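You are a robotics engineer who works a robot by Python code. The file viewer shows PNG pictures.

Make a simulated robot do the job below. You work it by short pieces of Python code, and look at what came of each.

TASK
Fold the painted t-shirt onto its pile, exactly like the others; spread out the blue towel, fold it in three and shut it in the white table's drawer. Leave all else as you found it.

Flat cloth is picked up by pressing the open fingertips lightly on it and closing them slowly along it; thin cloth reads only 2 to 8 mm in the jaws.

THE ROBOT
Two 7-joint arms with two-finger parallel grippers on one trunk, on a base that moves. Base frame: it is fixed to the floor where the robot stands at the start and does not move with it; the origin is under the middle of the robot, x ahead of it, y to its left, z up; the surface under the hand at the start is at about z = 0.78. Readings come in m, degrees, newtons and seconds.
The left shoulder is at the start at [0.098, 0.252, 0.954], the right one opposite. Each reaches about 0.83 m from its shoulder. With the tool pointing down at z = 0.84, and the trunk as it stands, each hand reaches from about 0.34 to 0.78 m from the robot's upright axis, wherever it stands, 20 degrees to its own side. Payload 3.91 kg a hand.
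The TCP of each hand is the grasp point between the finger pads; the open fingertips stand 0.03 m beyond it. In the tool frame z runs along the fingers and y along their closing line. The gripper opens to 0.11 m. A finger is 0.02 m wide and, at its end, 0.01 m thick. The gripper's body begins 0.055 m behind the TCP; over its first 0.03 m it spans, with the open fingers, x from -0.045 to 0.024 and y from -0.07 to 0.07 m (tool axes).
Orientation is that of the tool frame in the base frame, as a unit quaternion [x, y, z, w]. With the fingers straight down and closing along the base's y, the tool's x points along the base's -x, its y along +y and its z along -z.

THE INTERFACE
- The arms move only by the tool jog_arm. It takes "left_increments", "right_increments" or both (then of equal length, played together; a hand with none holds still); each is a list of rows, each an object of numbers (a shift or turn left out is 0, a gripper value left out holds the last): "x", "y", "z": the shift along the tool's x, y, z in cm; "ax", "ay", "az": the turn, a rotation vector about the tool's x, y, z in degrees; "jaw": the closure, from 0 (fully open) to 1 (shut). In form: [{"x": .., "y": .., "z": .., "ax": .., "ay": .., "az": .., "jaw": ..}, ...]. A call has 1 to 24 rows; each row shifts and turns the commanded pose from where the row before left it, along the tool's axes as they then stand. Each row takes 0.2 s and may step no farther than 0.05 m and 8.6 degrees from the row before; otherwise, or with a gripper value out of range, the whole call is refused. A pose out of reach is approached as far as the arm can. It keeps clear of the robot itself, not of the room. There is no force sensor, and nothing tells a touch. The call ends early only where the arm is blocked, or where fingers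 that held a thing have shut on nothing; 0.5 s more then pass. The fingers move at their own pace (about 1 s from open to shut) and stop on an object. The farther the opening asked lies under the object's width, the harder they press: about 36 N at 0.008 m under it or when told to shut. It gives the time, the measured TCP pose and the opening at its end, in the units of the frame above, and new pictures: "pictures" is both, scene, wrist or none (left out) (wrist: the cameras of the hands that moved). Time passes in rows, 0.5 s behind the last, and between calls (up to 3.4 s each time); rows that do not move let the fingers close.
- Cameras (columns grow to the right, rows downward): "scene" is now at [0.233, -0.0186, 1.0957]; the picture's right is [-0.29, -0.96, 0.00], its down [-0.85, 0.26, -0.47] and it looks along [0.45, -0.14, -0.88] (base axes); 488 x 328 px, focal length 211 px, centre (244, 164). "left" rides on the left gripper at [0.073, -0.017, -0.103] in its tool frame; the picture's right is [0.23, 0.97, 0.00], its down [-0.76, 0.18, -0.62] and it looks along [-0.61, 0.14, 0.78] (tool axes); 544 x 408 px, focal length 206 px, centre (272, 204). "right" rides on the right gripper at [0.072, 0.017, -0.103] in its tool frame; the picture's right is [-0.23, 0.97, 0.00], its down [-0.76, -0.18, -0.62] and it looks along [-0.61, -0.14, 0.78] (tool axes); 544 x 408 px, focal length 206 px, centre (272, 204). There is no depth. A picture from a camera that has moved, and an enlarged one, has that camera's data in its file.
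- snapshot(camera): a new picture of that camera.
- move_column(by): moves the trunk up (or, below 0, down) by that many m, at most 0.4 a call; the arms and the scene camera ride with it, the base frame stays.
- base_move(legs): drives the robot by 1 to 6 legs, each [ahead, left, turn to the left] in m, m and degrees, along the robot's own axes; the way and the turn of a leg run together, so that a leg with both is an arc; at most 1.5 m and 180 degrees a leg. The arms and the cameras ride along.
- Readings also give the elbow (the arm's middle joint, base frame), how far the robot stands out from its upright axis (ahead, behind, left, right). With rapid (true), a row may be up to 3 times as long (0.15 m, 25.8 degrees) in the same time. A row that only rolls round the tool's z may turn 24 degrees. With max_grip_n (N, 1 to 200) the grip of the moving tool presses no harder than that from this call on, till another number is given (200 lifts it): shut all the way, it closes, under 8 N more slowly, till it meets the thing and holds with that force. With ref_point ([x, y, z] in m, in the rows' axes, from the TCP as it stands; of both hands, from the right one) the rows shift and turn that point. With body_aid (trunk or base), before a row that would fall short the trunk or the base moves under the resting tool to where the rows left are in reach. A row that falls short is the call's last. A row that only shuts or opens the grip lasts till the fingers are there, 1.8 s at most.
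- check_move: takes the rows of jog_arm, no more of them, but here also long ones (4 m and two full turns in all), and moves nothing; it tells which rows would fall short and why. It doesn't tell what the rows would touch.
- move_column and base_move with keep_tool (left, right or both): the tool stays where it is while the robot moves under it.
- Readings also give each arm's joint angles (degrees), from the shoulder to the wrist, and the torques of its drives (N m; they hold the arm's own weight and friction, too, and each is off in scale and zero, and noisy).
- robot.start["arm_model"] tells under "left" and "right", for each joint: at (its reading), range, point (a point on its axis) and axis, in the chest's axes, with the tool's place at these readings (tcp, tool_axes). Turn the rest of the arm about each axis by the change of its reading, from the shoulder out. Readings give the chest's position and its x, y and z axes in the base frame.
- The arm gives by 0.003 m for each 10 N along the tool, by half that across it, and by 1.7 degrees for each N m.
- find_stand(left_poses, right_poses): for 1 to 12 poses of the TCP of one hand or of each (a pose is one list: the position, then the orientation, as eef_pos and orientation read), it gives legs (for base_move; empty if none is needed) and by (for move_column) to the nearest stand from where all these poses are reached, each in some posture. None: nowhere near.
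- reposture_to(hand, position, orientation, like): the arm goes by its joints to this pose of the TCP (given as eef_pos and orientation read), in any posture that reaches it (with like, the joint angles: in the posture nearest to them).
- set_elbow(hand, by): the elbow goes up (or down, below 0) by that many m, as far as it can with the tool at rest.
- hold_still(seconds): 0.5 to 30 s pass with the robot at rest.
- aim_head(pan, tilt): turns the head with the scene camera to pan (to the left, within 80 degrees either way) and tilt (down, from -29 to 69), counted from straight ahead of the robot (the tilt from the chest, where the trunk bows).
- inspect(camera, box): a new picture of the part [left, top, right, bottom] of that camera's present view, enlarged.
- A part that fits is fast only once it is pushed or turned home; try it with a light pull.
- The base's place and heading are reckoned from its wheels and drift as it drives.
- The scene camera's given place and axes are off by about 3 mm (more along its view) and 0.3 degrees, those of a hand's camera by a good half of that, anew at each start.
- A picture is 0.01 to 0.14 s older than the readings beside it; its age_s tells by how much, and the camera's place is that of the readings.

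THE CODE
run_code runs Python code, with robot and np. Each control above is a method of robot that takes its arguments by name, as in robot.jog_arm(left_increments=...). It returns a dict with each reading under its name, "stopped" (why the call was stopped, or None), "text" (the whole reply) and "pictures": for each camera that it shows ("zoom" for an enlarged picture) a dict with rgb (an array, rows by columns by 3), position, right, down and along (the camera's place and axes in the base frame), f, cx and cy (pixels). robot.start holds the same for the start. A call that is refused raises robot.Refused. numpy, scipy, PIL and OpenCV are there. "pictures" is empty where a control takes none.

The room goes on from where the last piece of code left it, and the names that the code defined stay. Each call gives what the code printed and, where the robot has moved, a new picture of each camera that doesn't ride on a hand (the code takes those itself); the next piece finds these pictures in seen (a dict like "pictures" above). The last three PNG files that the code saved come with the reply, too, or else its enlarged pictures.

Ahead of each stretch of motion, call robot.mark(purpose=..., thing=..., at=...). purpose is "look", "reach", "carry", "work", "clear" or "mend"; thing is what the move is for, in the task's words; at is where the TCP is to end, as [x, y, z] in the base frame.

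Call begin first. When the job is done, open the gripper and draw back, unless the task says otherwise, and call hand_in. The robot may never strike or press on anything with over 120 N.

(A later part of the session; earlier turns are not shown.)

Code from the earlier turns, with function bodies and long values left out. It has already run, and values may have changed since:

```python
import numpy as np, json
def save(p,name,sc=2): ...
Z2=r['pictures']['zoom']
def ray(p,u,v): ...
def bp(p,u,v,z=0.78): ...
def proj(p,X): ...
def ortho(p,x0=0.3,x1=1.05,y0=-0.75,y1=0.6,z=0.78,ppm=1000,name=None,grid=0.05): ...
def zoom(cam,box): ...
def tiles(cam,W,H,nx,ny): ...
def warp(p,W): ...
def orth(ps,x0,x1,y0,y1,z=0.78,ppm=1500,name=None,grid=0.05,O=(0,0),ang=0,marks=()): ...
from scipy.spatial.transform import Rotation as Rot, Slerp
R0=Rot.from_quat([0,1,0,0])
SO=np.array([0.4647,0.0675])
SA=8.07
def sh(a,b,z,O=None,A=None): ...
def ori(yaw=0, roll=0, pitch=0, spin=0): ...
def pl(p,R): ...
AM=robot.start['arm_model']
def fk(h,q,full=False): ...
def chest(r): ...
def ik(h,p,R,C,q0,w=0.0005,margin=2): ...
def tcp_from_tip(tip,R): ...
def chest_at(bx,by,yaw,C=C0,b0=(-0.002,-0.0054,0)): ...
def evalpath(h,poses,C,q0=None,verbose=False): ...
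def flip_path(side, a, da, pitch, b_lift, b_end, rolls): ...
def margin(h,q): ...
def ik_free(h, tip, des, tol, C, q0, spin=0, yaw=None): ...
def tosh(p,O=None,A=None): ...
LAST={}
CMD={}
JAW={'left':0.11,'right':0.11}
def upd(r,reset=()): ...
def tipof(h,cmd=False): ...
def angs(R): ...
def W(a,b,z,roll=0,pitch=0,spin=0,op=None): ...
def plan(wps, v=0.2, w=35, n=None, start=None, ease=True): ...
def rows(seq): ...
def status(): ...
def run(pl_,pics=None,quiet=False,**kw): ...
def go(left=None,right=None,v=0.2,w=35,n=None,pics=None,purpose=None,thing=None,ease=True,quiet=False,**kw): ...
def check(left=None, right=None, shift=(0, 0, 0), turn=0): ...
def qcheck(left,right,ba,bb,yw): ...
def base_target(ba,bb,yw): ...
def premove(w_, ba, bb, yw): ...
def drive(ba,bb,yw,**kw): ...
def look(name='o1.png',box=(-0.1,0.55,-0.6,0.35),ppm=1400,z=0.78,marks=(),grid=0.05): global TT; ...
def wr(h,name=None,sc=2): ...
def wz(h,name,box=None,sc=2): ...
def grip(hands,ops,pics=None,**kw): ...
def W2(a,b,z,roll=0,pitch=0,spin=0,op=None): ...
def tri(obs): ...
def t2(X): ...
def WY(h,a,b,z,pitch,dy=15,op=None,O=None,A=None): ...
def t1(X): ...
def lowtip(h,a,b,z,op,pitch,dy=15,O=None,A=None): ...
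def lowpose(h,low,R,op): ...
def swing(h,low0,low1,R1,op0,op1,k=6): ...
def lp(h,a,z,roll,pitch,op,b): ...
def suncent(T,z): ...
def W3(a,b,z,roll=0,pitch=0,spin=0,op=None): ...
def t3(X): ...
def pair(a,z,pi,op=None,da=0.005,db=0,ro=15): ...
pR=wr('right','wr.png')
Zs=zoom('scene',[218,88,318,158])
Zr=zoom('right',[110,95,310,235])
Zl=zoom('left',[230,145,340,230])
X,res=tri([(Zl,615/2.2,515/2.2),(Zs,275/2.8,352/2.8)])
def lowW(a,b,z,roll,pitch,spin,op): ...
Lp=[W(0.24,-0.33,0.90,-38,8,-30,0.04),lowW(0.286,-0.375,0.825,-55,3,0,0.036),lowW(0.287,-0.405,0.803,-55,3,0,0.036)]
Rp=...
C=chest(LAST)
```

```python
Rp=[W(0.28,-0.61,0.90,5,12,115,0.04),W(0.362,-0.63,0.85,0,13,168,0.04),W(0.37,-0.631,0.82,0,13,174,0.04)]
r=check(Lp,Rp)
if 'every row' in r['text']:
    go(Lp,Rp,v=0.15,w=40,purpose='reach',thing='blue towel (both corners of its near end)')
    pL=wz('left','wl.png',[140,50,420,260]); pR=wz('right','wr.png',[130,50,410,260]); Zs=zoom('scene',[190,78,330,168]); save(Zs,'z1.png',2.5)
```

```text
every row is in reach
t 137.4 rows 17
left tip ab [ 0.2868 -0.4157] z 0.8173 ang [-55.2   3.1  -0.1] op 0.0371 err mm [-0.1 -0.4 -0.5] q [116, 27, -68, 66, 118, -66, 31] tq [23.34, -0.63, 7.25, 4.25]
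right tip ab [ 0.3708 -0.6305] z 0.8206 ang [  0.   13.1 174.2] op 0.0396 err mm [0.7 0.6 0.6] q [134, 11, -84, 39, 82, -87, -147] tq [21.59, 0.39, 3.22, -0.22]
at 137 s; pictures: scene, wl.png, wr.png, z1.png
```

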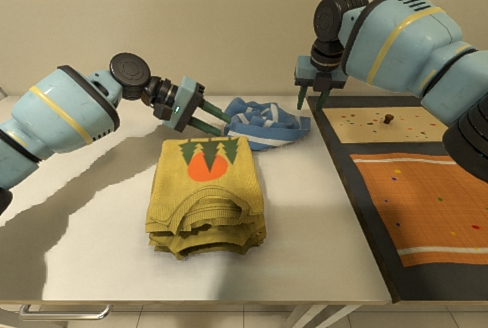

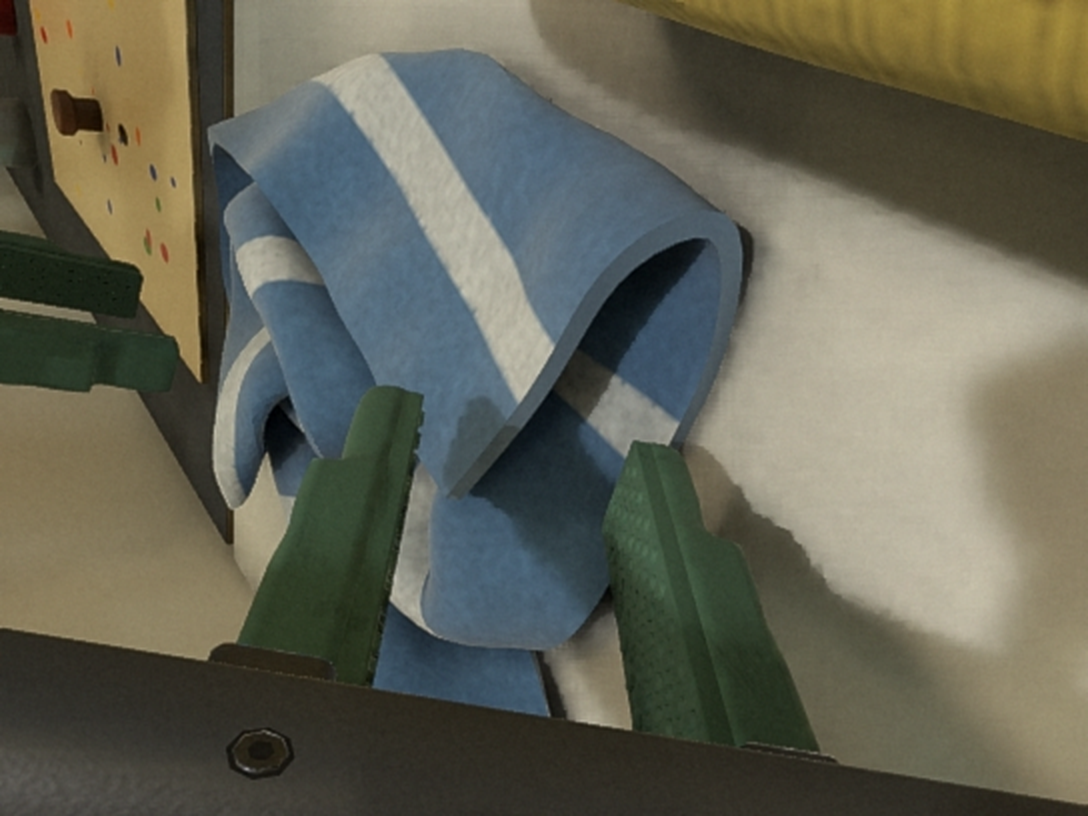

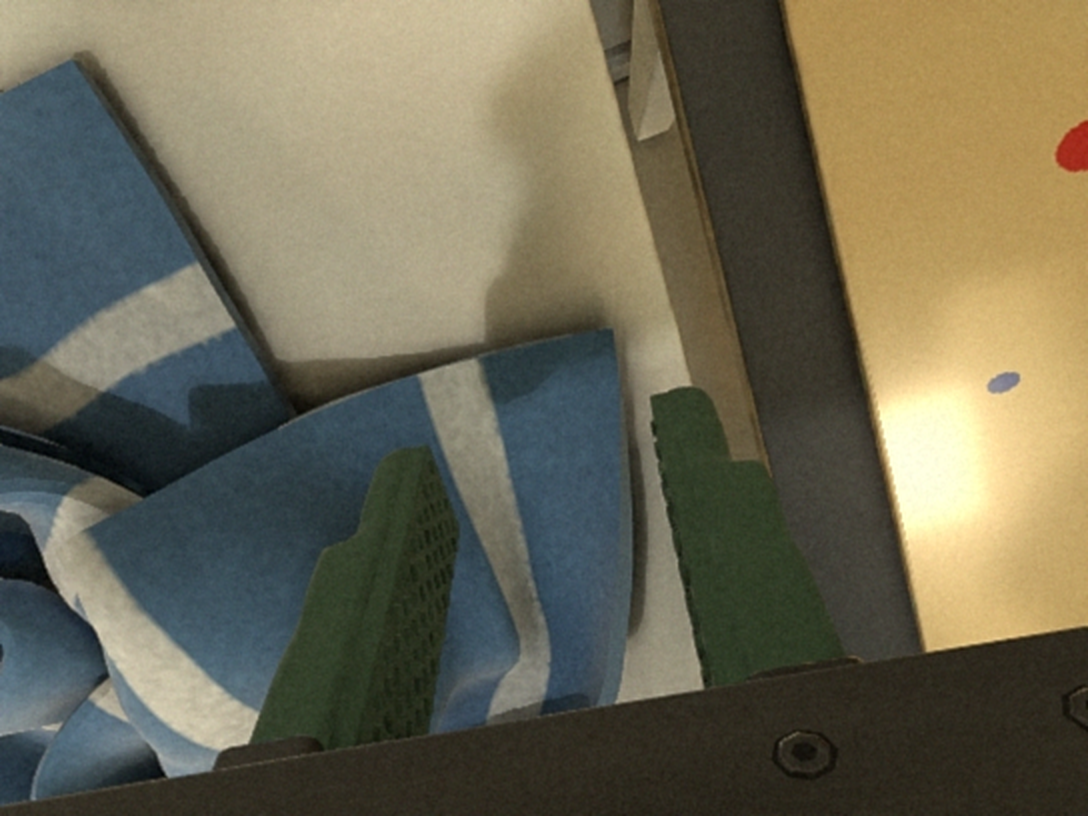

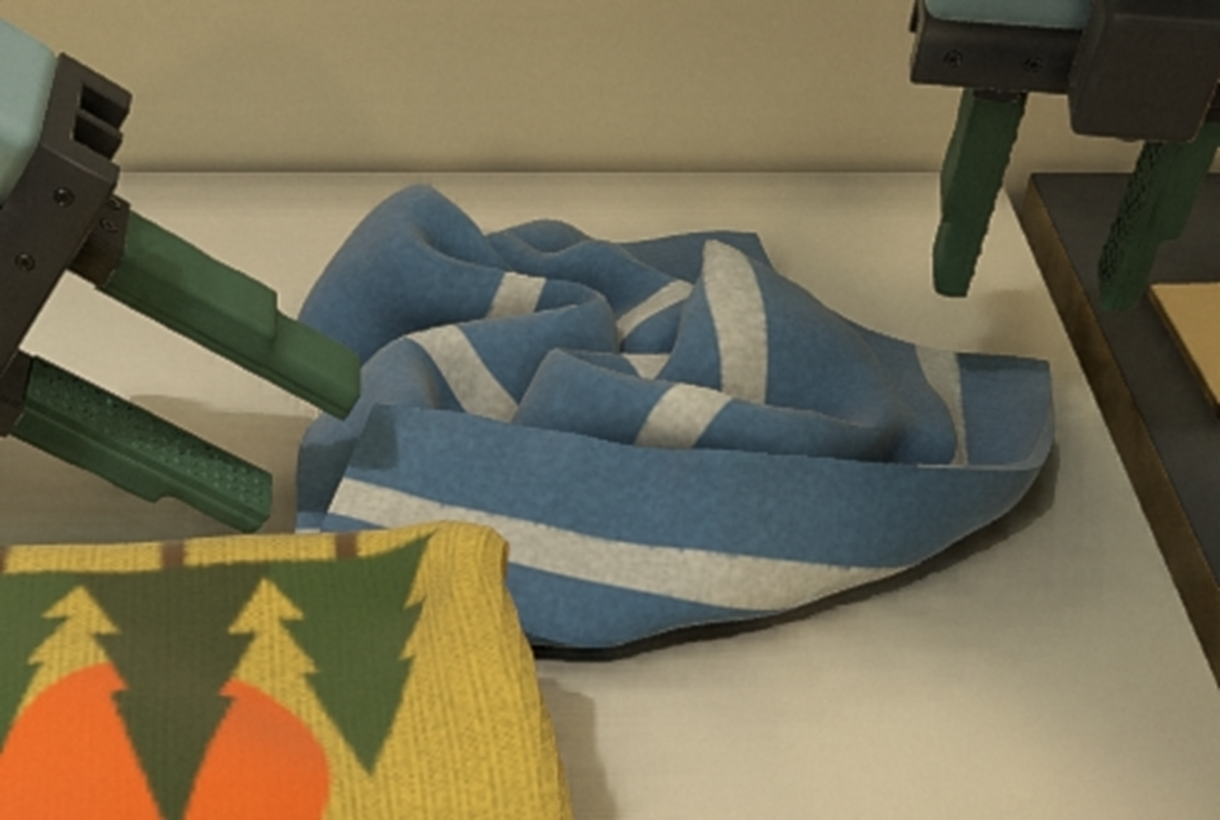

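```python
X,res=tri([(pL,446/2,487/2),(Zs,373/2.5,404/2.5)]); print('A',t1(X),res)
X,res=tri([(pL,520/2,402/2),(Zs,342/2.5,478/2.5)]); print('stripe',t1(X),res)
print('B',t1(bp(pR,612/2,331/2,0.784)),'edge',t1(bp(pR,630/2,560/2,0.788)),'table edge',t1(bp(pR,680/2,350/2,0.78)))
Lp=[lowW(0.288,-0.422,0.799,-55,3,0,0.038),lowW(0.288,-0.444,0.796,-55,3,0,0.038)]
Rp=[W(0.371,-0.632,0.80,0,13,174,0.04),W(0.371,-0.632,0.7815,0,13,174,0.04)]
go(Lp,Rp,v=0.05,purpose='reach',thing='blue towel (both corners of its near end)')
pL=wz('left','wl.png',[140,50,420,260]); pR=wz('right','wr.png',[130,50,410,260]); Zs=zoom('scene',[190,78,330,168]); save(Zs,'z1.png',2.5)
```

```text
A [ 0.2995 -0.4287  0.8225] [0.0007 0.0007]
stripe [ 0.2762 -0.4212  0.8149] [0.0014 0.0014]
B [ 0.3856 -0.6464  0.784 ] edge [ 0.334  -0.6357  0.788 ] table edge [ 0.3765 -0.6595  0.78  ]
t 139.1 rows 6
left tip ab [ 0.2876 -0.4555] z 0.8110 ang [-55.    3.   -0.2] op 0.0371 err mm [-0.3 -0.6 -0.5] q [117, 22, -70, 64, 117, -63, 32] tq [24.48, -1.32, 7.03, 3.84]
right tip ab [ 0.3719 -0.6316] z 0.7829 ang [1.000e-01 1.320e+01 1.741e+02] op 0.0396 err mm [0.8 0.5 1.4] q [130, 12, -84, 41, 80, -84, -146] tq [21.1, 0.37, 3.12, 0.47]
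at 139 s; pictures: scene, wl.png, wr.png, z1.png
```

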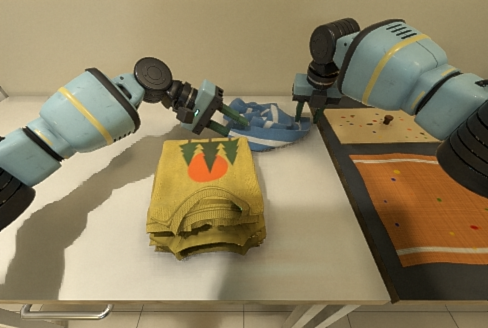

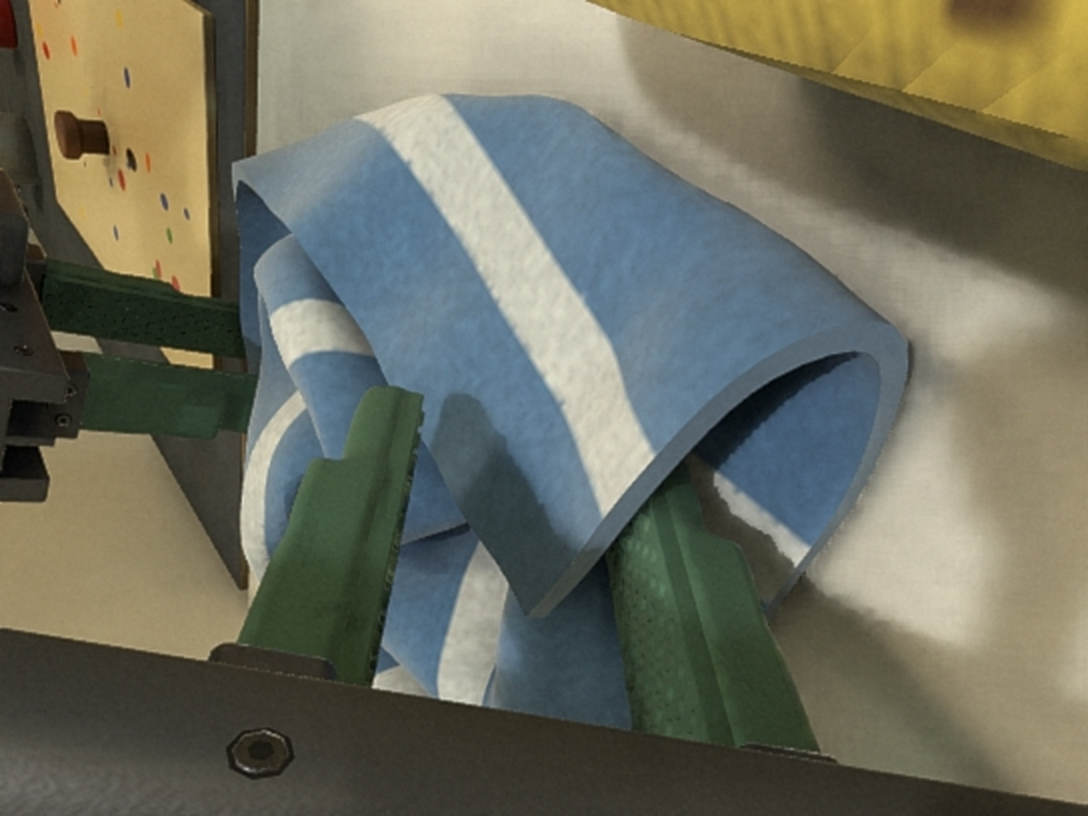

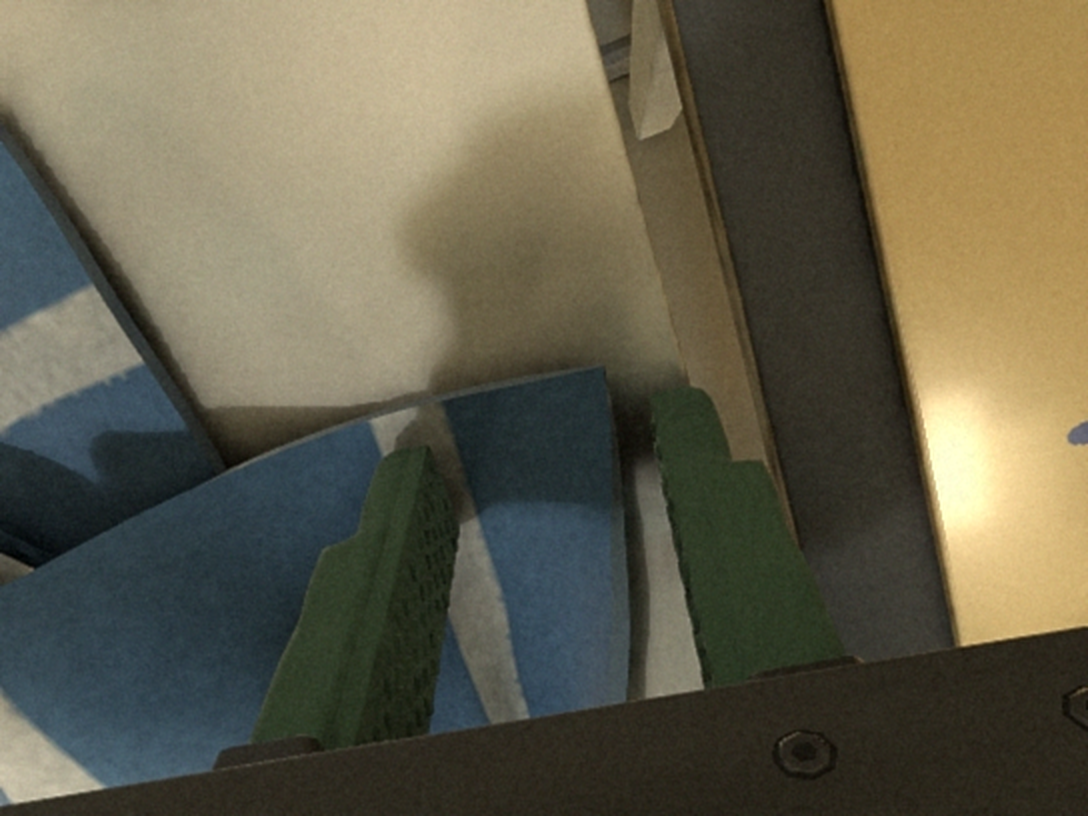

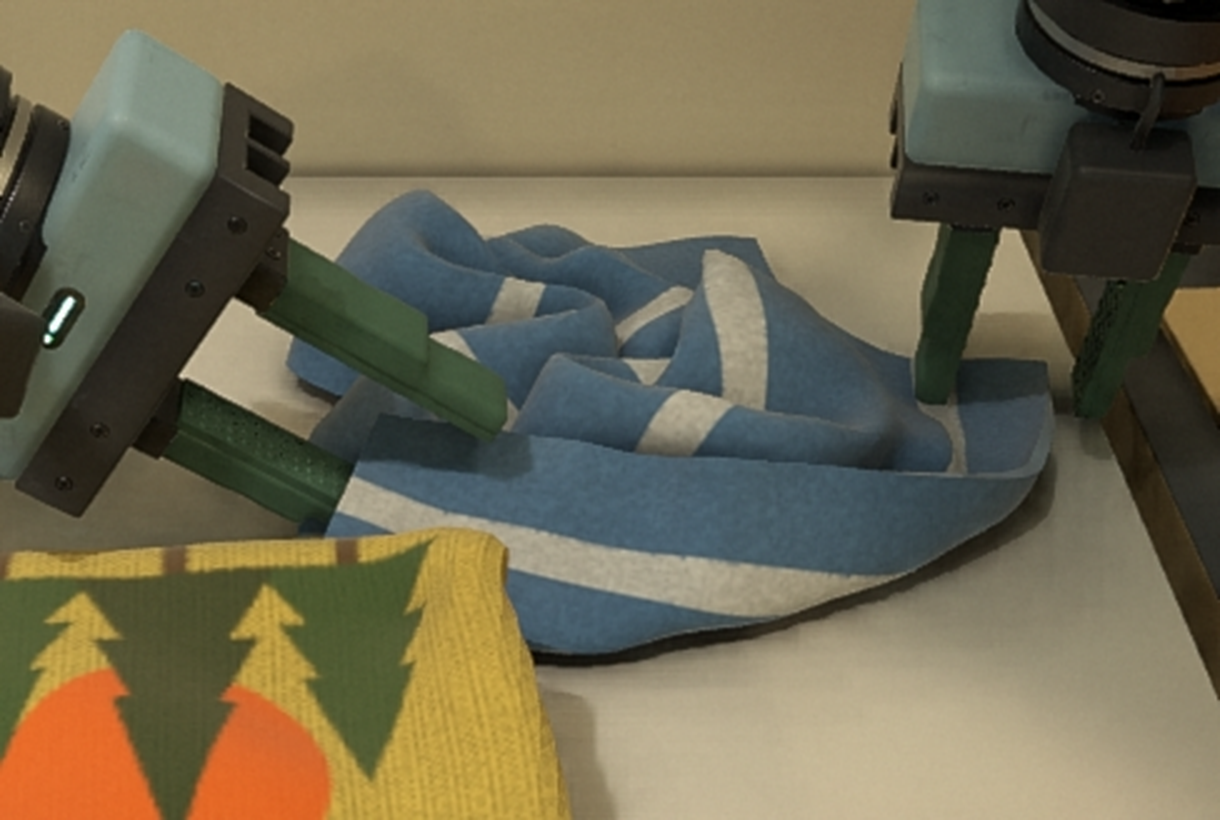

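```python
print(CMD, JAW)
status()
```

```text
{'left': (array([ 0.80870824, -0.31838553,  0.8287476 ]), Rotation.from_matrix(array([[-0.98272204, -0.08052029,  0.16665498],
                            [-0.18263701,  0.56789648, -0.80258165],
                            [-0.03001867, -0.81915204, -0.57279037]]))), 'right': (array([ 0.91406635, -0.50710684,  0.8107311 ]), Rotation.from_matrix(array([[ 0.97411033,  0.03877298,  0.22272343],
                            [ 0.03254216, -0.99897135,  0.03157927],
                            [ 0.22371875, -0.02351379, -0.97437006]])))} {'left': np.float64(0.038), 'right': np.float64(0.04)}
left tip ab [ 0.2876 -0.4555] z 0.8110 ang [-55.    3.   -0.2] op 0.0371 err mm [-0.3 -0.6 -0.5] q [117, 22, -70, 64, 117, -63, 32] tq [24.48, -1.32, 7.03, 3.84]
right tip ab [ 0.3719 -0.6316] z 0.7829 ang [1.000e-01 1.320e+01 1.741e+02] op 0.0396 err mm [0.8 0.5 1.4] q [130, 12, -84, 41, 80, -84, -146] tq [21.1, 0.37, 3.12, 0.47]
at 139 s; pictures: none, as the robot has not moved
```

```python
pl=wr('left','l.png'); pr=wr('right','r.png')
p=robot.snapshot(camera='scene')['pictures']['scene']; save(p,'s.png',2)
```

```text
at 139 s; pictures: l.png, r.png, s.png
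```

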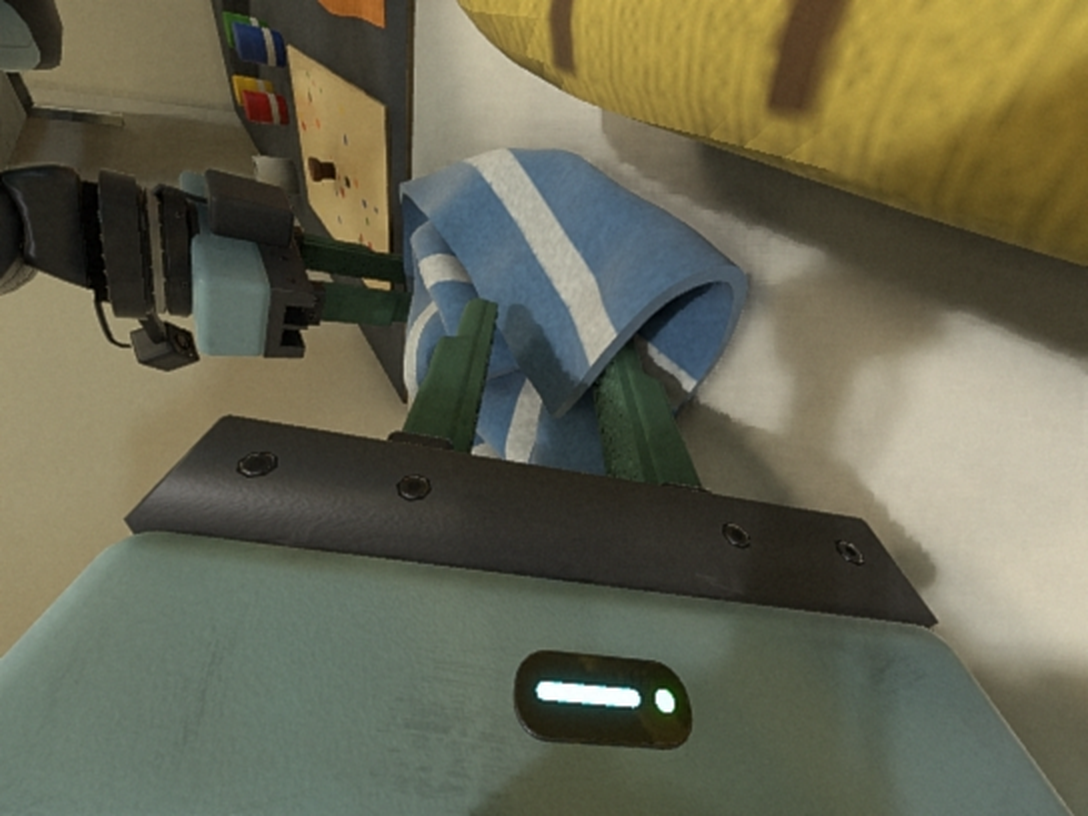

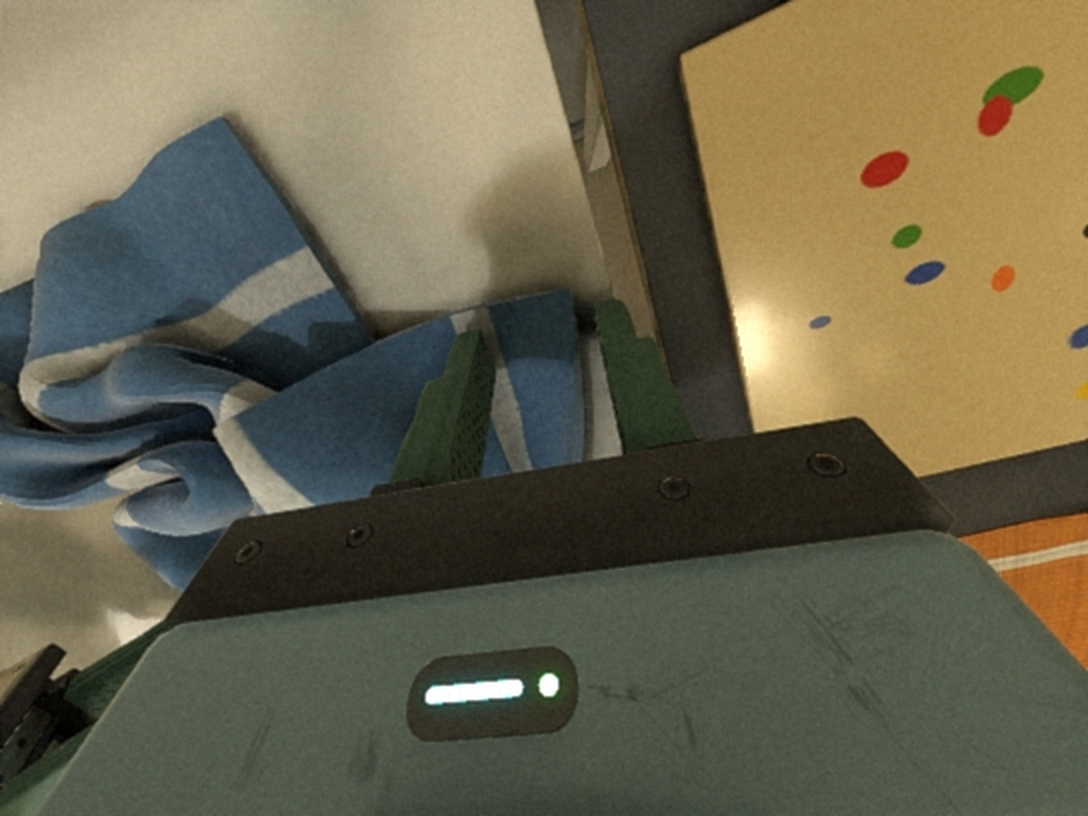

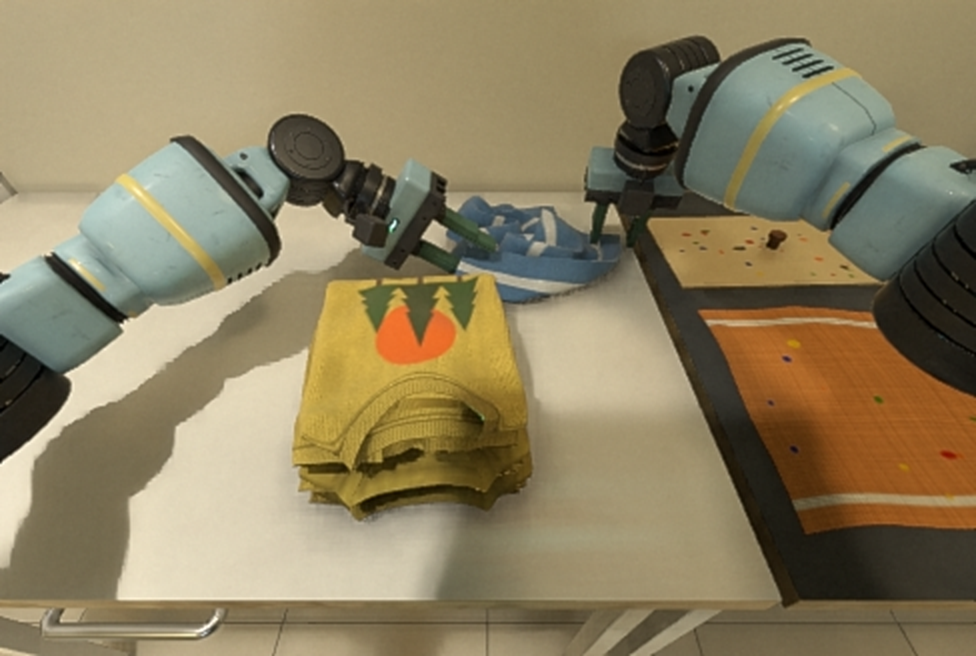

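```python
tl,Rl=tipof('left',True); tr,Rr=tipof('right',True)
yr=Rr.apply([0,1,0]); print(yr)
yr=yr*np.sign(yr[1]); 
Rw=[(tr+yr*0.003+np.array([0,0,-0.0015]),Rr,0.034),(tr+yr*0.016*np.array([1,1,0])+np.array([0,0,-0.0015]),Rr,0.0)]
Lw=[(tl,Rl,0.032),(tl,Rl,0.0)]
go(left=Lw,right=Rw,n=7,ease=False,purpose='reach',thing='blue towel')
r=robot.hold_still(seconds=0.5); upd(r); status()
pl=wz('left','l.png',[150,70,400,255]); pr=wz('right','r.png',[150,70,400,255])
```

```text
[ 0.03877298 -0.99897135 -0.02351379]
t 140.8 rows 7
left tip ab [ 0.2874 -0.4555] z 0.8115 ang [-55.    3.   -0.2] op 0.0029 err mm [-0.5 -0.7 -0. ] q [117, 22, -70, 64, 116, -63, 32] tq [23.36, -0.45, 6.44, 4.47]
right tip ab [ 0.3729 -0.6168] z 0.7828 ang [  0.2  12.9 174.1] op 0.006 err mm [ 0.4 -0.7  2.8] q [130, 10, -84, 38, 80, -84, -146] tq [19.3, -0.92, 3.18, 0.45]
left tip ab [ 0.2873 -0.4554] z 0.8113 ang [-55.    3.1  -0.2] op 0.0029 err mm [-0.6 -0.6 -0.2] q [117, 22, -70, 64, 116, -63, 32] tq [23.76, -0.69, 6.77, 3.81]
right tip ab [ 0.3729 -0.6168] z 0.7828 ang [  0.2  12.9 174.1] op 0.006 err mm [ 0.4 -0.7  2.8] q [130, 10, -84, 38, 80, -84, -146] tq [19.49, -0.51, 2.91, 0.44]
at 141 s; pictures: scene, l.png, r.png
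```

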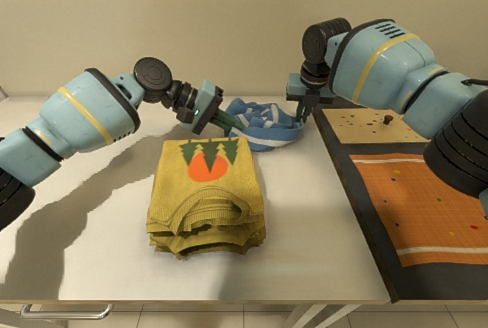

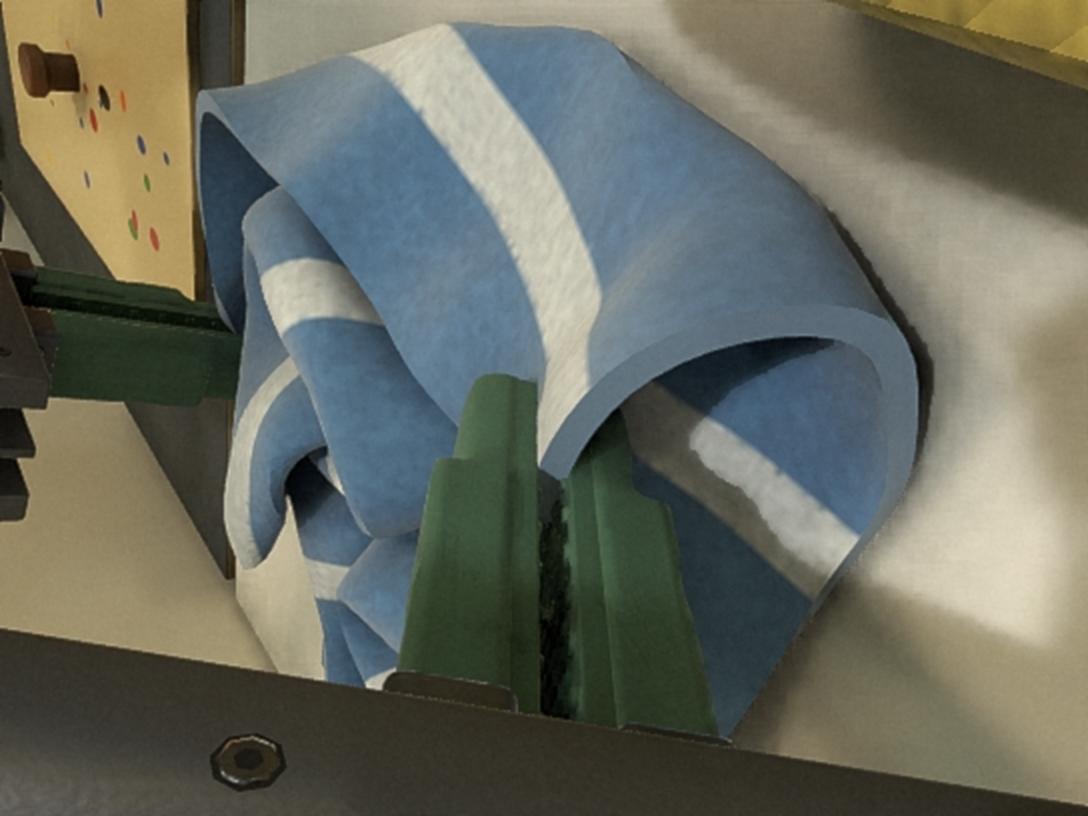

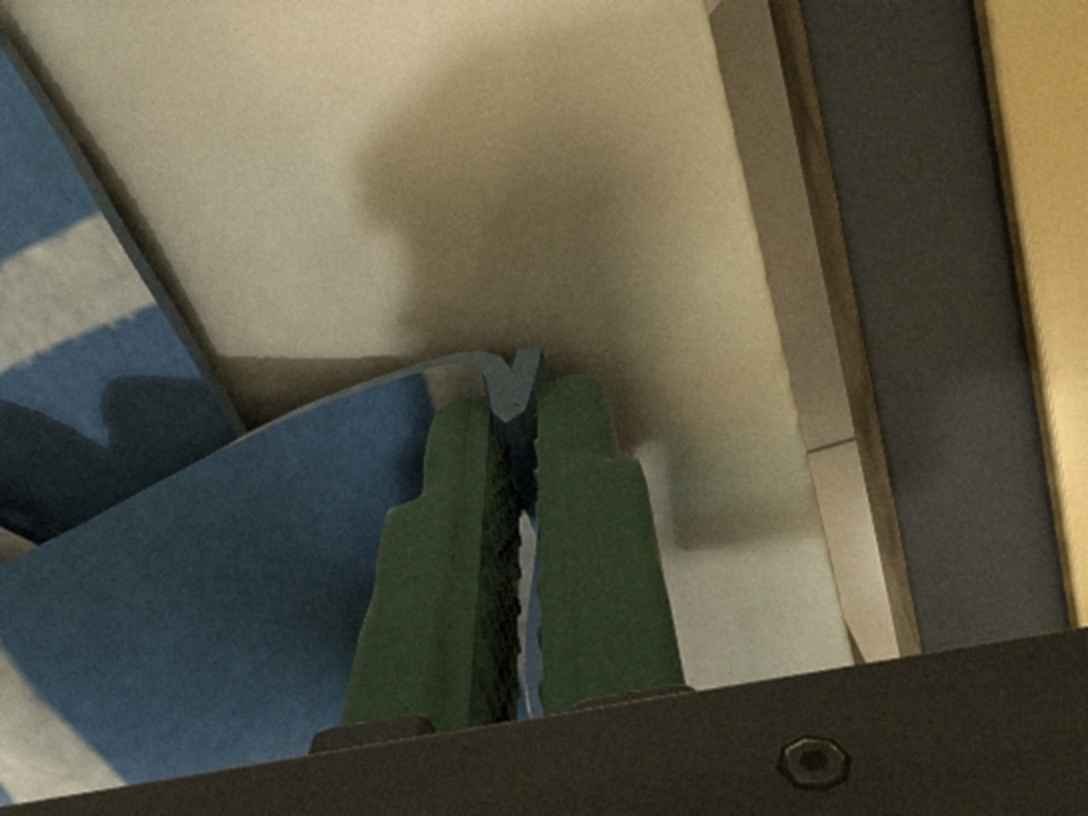

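```python
for h in('left','right'):
    m=robot.start['arm_model'][h]
    print(h,[j['range'] for j in m['joints']] if 'joints' in m else m.keys())
def P(a,b,z,phi=0,roll=0,spin=0,op=None):
    R=Rot.from_euler('z',SA,degrees=True)*Rot.from_euler('y',-phi,degrees=True)*Rot.from_euler('x',roll,degrees=True)*Rot.from_euler('z',spin,degrees=True)*R0
    return (sh(a,b,z),R,op)
Lw=[P(0.305,-0.445,0.88,3,-52,-5),P(0.325,-0.41,1.0,25,-42,-55),P(0.33,-0.385,1.15,50,-30,-90),P(0.33,-0.375,1.27,70,-25,-90)]
Rw=[P(0.365,-0.612,0.86,15,0,165),P(0.345,-0.605,0.995,30,0,125),P(0.33,-0.595,1.15,52,3,90),P(0.33,-0.59,1.27,70,5,90)]
r=check(Lw,Rw)
```

```text
left dict_keys(['at', 'range', 'point', 'axis', 'slides', 'tcp', 'tool_axes'])
right dict_keys(['at', 'range', 'point', 'axis', 'slides', 'tcp', 'tool_axes'])
every row is in reach
at 141 s; pictures: scene
```

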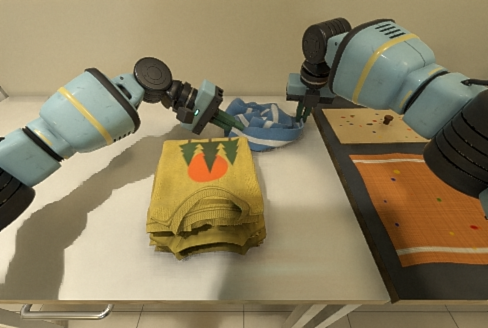

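```python
print(AM['left']['range'],AM['right']['range'])
C=chest(LAST)
for h,l in(('left',Lw),('right',Rw)):
    o=evalpath(h,[(tcp_from_tip(t,R),R) for t,R,_ in l],C,np.array(LAST[h+'_joint angles']),True)
go(left=Lw[:3],right=Rw[:3],v=0.16,w=40,purpose='work',thing='blue towel')
p=robot.snapshot(camera='scene')['pictures']['scene']; save(p,'s.png',2)
pl=wr('left','l.png'); pr=wr('right','r.png')
```

```text
[[-66.0, 170.0], [-23.0, 147.0], [-147.0, 147.0], [2.0, 144.0], [-164.0, 164.0], [-115.0, 115.0], [-172.0, 172.0]] [[-66.0, 170.0], [-23.0, 147.0], [-147.0, 147.0], [2.0, 144.0], [-164.0, 164.0], [-115.0, 115.0], [-172.0, 172.0]]
left [ 0.825 -0.307  0.898] [125.  18. -69.  53. 118. -73.  25.] 0.0 0.0 [ 0.51 -0.06  0.95]
left [ 0.832 -0.274  1.02 ] [137.  21. -68.  59. 104. -73. -25.] 0.0 0.0 [ 0.5  -0.04  1.02]
left [ 0.824 -0.255  1.167] [152.  21. -71.  62.  90. -69. -58.] 0.0 0.0 [ 0.47 -0.04  1.09]
left [ 0.817 -0.248  1.279] [161.  19. -71.  59.  80. -62. -61.] 0.0 0.0 [ 0.45 -0.06  1.14]
right [ 0.904 -0.488  0.889] [ 137.   11.  -82.   41.   81.  -90. -135.] 0.0 0.0 [ 0.6  -0.66  1.01]
right [ 0.876 -0.485  1.021] [146.  17. -77.  59.  75. -92. -85.] 0.0 0.0 [ 0.59 -0.7   1.06]
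right [ 0.852 -0.48   1.168] [154.  19. -69.  66.  65. -88. -48.] 0.0 0.0 [ 0.57 -0.72  1.1 ]
right [ 0.847 -0.477  1.28 ] [161.  17. -68.  61.  58. -77. -51.] 0.0 0.0 [ 0.55 -0.71  1.14]
t 145.6 rows 19
left tip ab [ 0.3295 -0.3844] z 1.1499 ang [ -42.1   41.5 -120.9] op 0.0027 err mm [-0.6  0.5 -0.1] q [151, 21, -68, 62, 88, -71, -58] tq [21.49, -1.22, 5.72, 2.11]
right tip ab [ 0.3305 -0.5944] z 1.1510 ang [ 4.8 51.8 94.1] op 0.006 err mm [0.5 0.6 1. ] q [156, 20, -72, 66, 68, -86, -47] tq [18.06, -0.28, 4.25, -1.16]
at 147 s; pictures: scene, s.png, l.png, r.png
```

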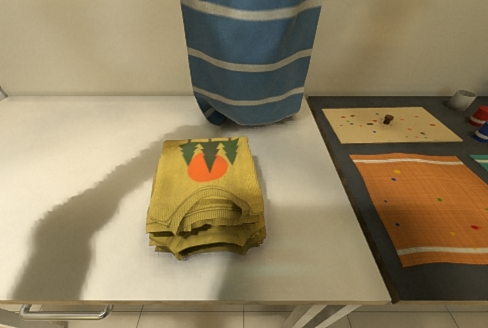

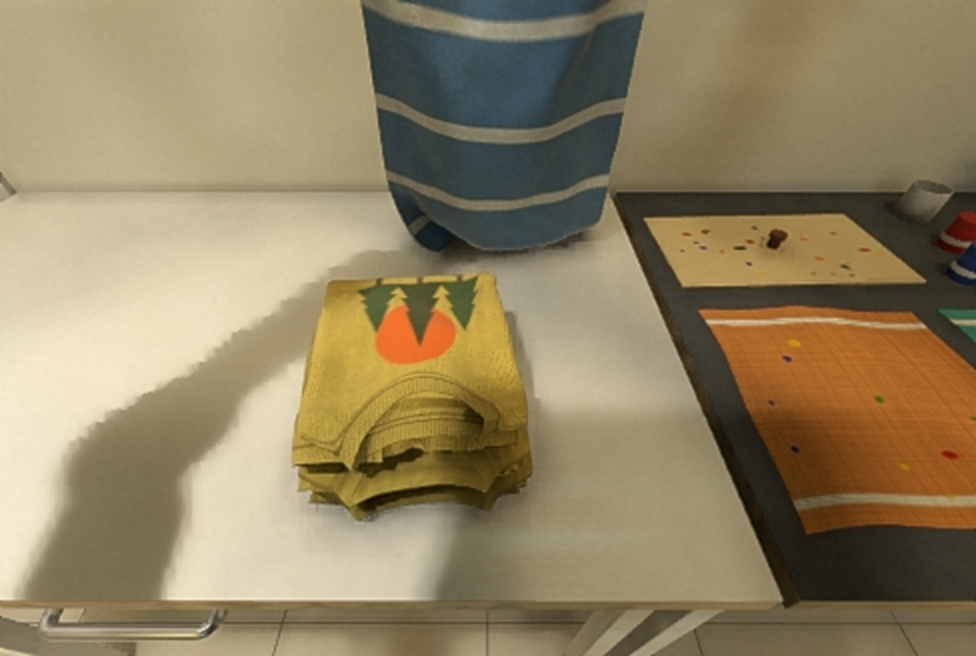

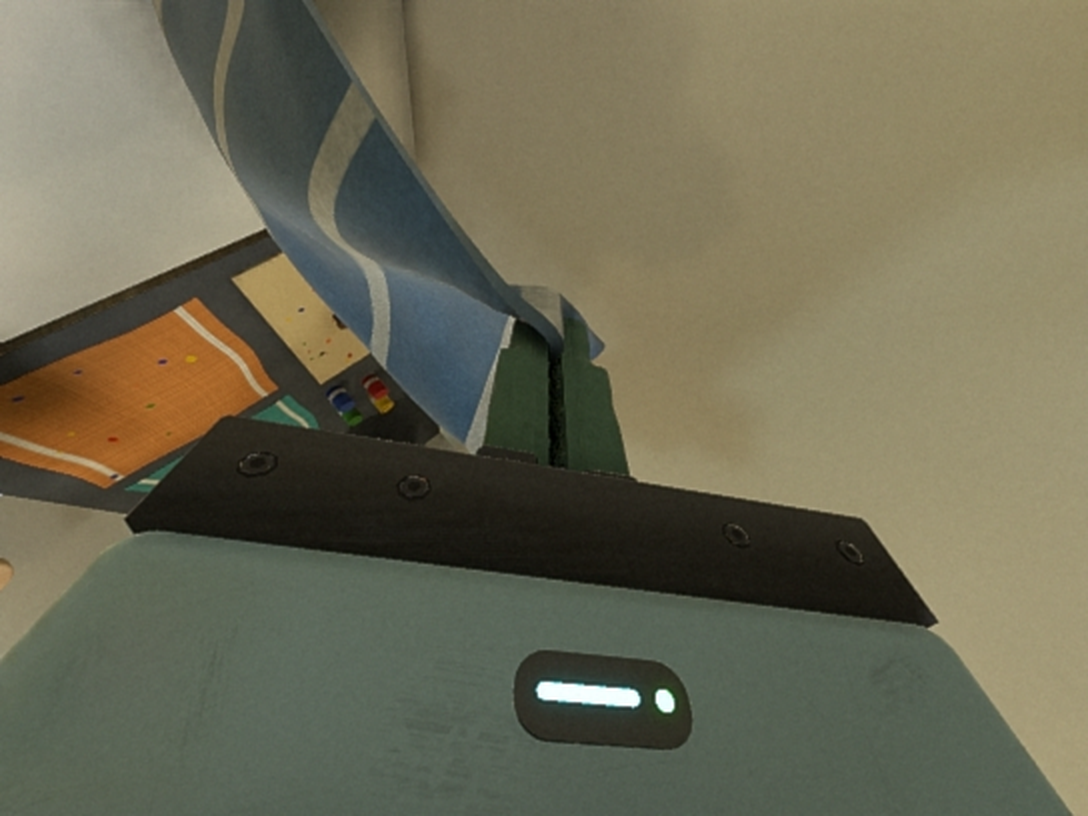

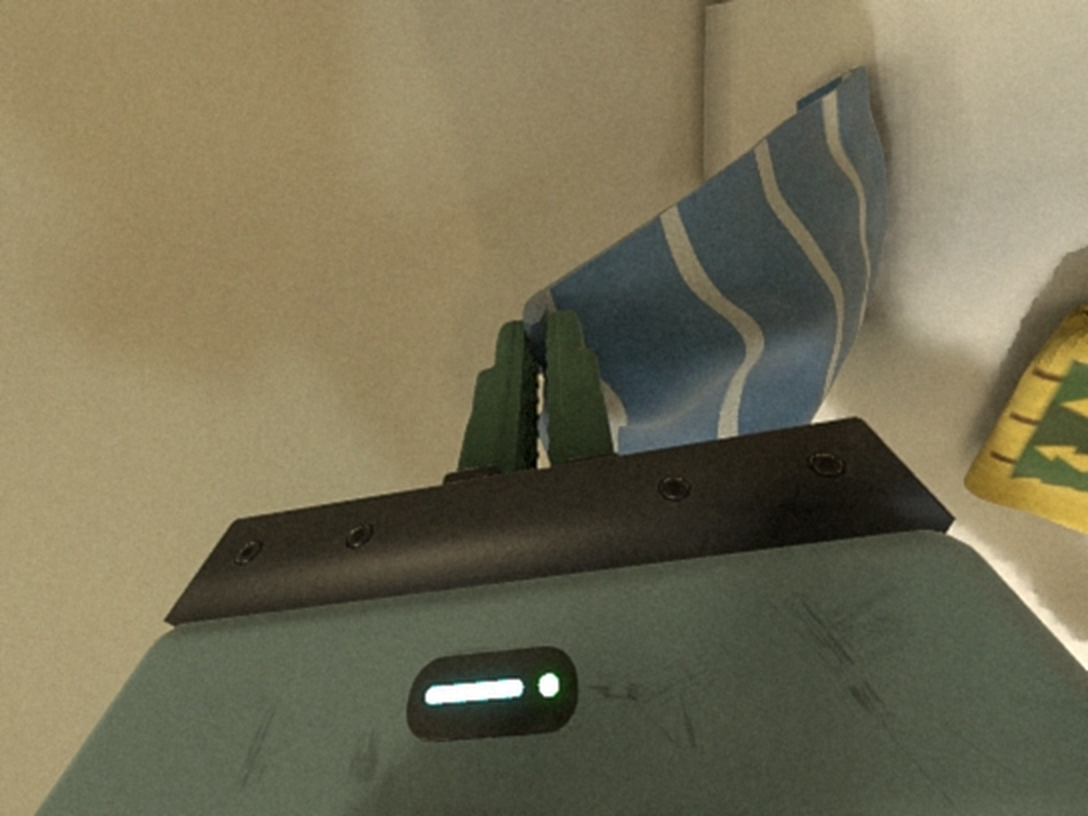

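```python
p=robot.snapshot(camera='scene')['pictures']['scene']
def ray(p,u,v):
    d=np.array(p['along'])+np.array(p['right'])*(u-p['cx'])/p['f']+np.array(p['down'])*(v-p['cy'])/p['f']; return np.array(p['position']),d/np.linalg.norm(d)
def bpa(p,u,v,a):
    o,d=ray(p,u,v); n=sh(1,0,0)-sh(0,0,0); t=(sh(a,0,0)-o)@n/(d@n); q=o+t*d; return np.r_[tosh(q),q[2]].round(3)
for nm,(u,v) in dict(l1=(365,3),r1=(643,5),l2=(377,100),r2=(626,103),l3=(388,175),r3=(609,180),m1=(500,28),m2=(510,135),m3=(500,205)).items():
    print(nm,bpa(p,u/2,v/2,0.35),bpa(p,u/2,v/2,0.30))
# right edge triangulated with right wrist cam
for (u,v),(u2,v2) in (((643,5),(670,208)),((626,103),(762,143)),((609,180),(828,95))):
    q=tri([(p,u/2,v/2),(pr,u2/2,v2/2)]); print(q)
print(tri([(p,365/2,3/2),(pl,368/2,100/2)]))
```

```text
l1 [ 0.35  -0.342  1.052] [ 0.3   -0.354  1.059]
r1 [ 0.35  -0.599  1.051] [ 0.3   -0.585  1.058]
l2 [ 0.35  -0.338  0.97 ] [ 0.3   -0.35   0.985]
r2 [ 0.35  -0.603  0.968] [ 0.3   -0.588  0.983]
l3 [ 0.35  -0.336  0.887] [ 0.3   -0.348  0.911]
r3 [ 0.35  -0.602  0.882] [ 0.3   -0.587  0.906]
m1 [ 0.35  -0.467  1.033] [ 0.3   -0.466  1.042]
m2 [ 0.35  -0.48   0.934] [ 0.3   -0.478  0.953]
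m3 [ 0.35  -0.471  0.848] [ 0.3   -0.47   0.876]
(array([ 0.90071525, -0.47815952,  1.0498159 ]), array([0.0012, 0.0012]))
(array([ 0.90605252, -0.48185924,  0.96440018]), array([0.0004, 0.0004]))
(array([ 0.916559  , -0.48246482,  0.87203273]), array([0.0001, 0.0001]))
(array([ 0.83593611, -0.23438434,  1.05863356]), array([0.0041, 0.0041]))
at 147 s; pictures: none, as the robot has not moved
```

```python
Lw=[P(0.335,-0.352,1.265,68,-30,-90)]
Rw=[P(0.335,-0.606,1.265,68,5,90)]
r=check(Lw,Rw)
if 'every row' in r['text']:
    go(left=Lw,right=Rw,v=0.14,w=40,purpose='work',thing='blue towel')
p=robot.snapshot(camera='scene')['pictures']['scene']; save(p,'s.png',2)
pl=wr('left','l.png'); pr=wr('right','r.png')
```

```text
every row is in reach
t 148.8 rows 6
left tip ab [ 0.3343 -0.3546] z 1.2664 ang [ -57.3   53.1 -141.6] op 0.0027 err mm [-0.3 -2.7  1.4] q [158, 20, -65, 55, 84, -64, -70] tq [20.72, 1.48, 4.43, 0.39]
right tip ab [ 0.3344 -0.6034] z 1.2663 ang [ 13.7  67.4 102.9] op 0.006 err mm [-0.9  2.5  1.3] q [159, 17, -63, 59, 57, -80, -55] tq [17.36, 2.34, 3.46, -1.87]
at 152 s; pictures: scene, s.png, l.png, r.png
```

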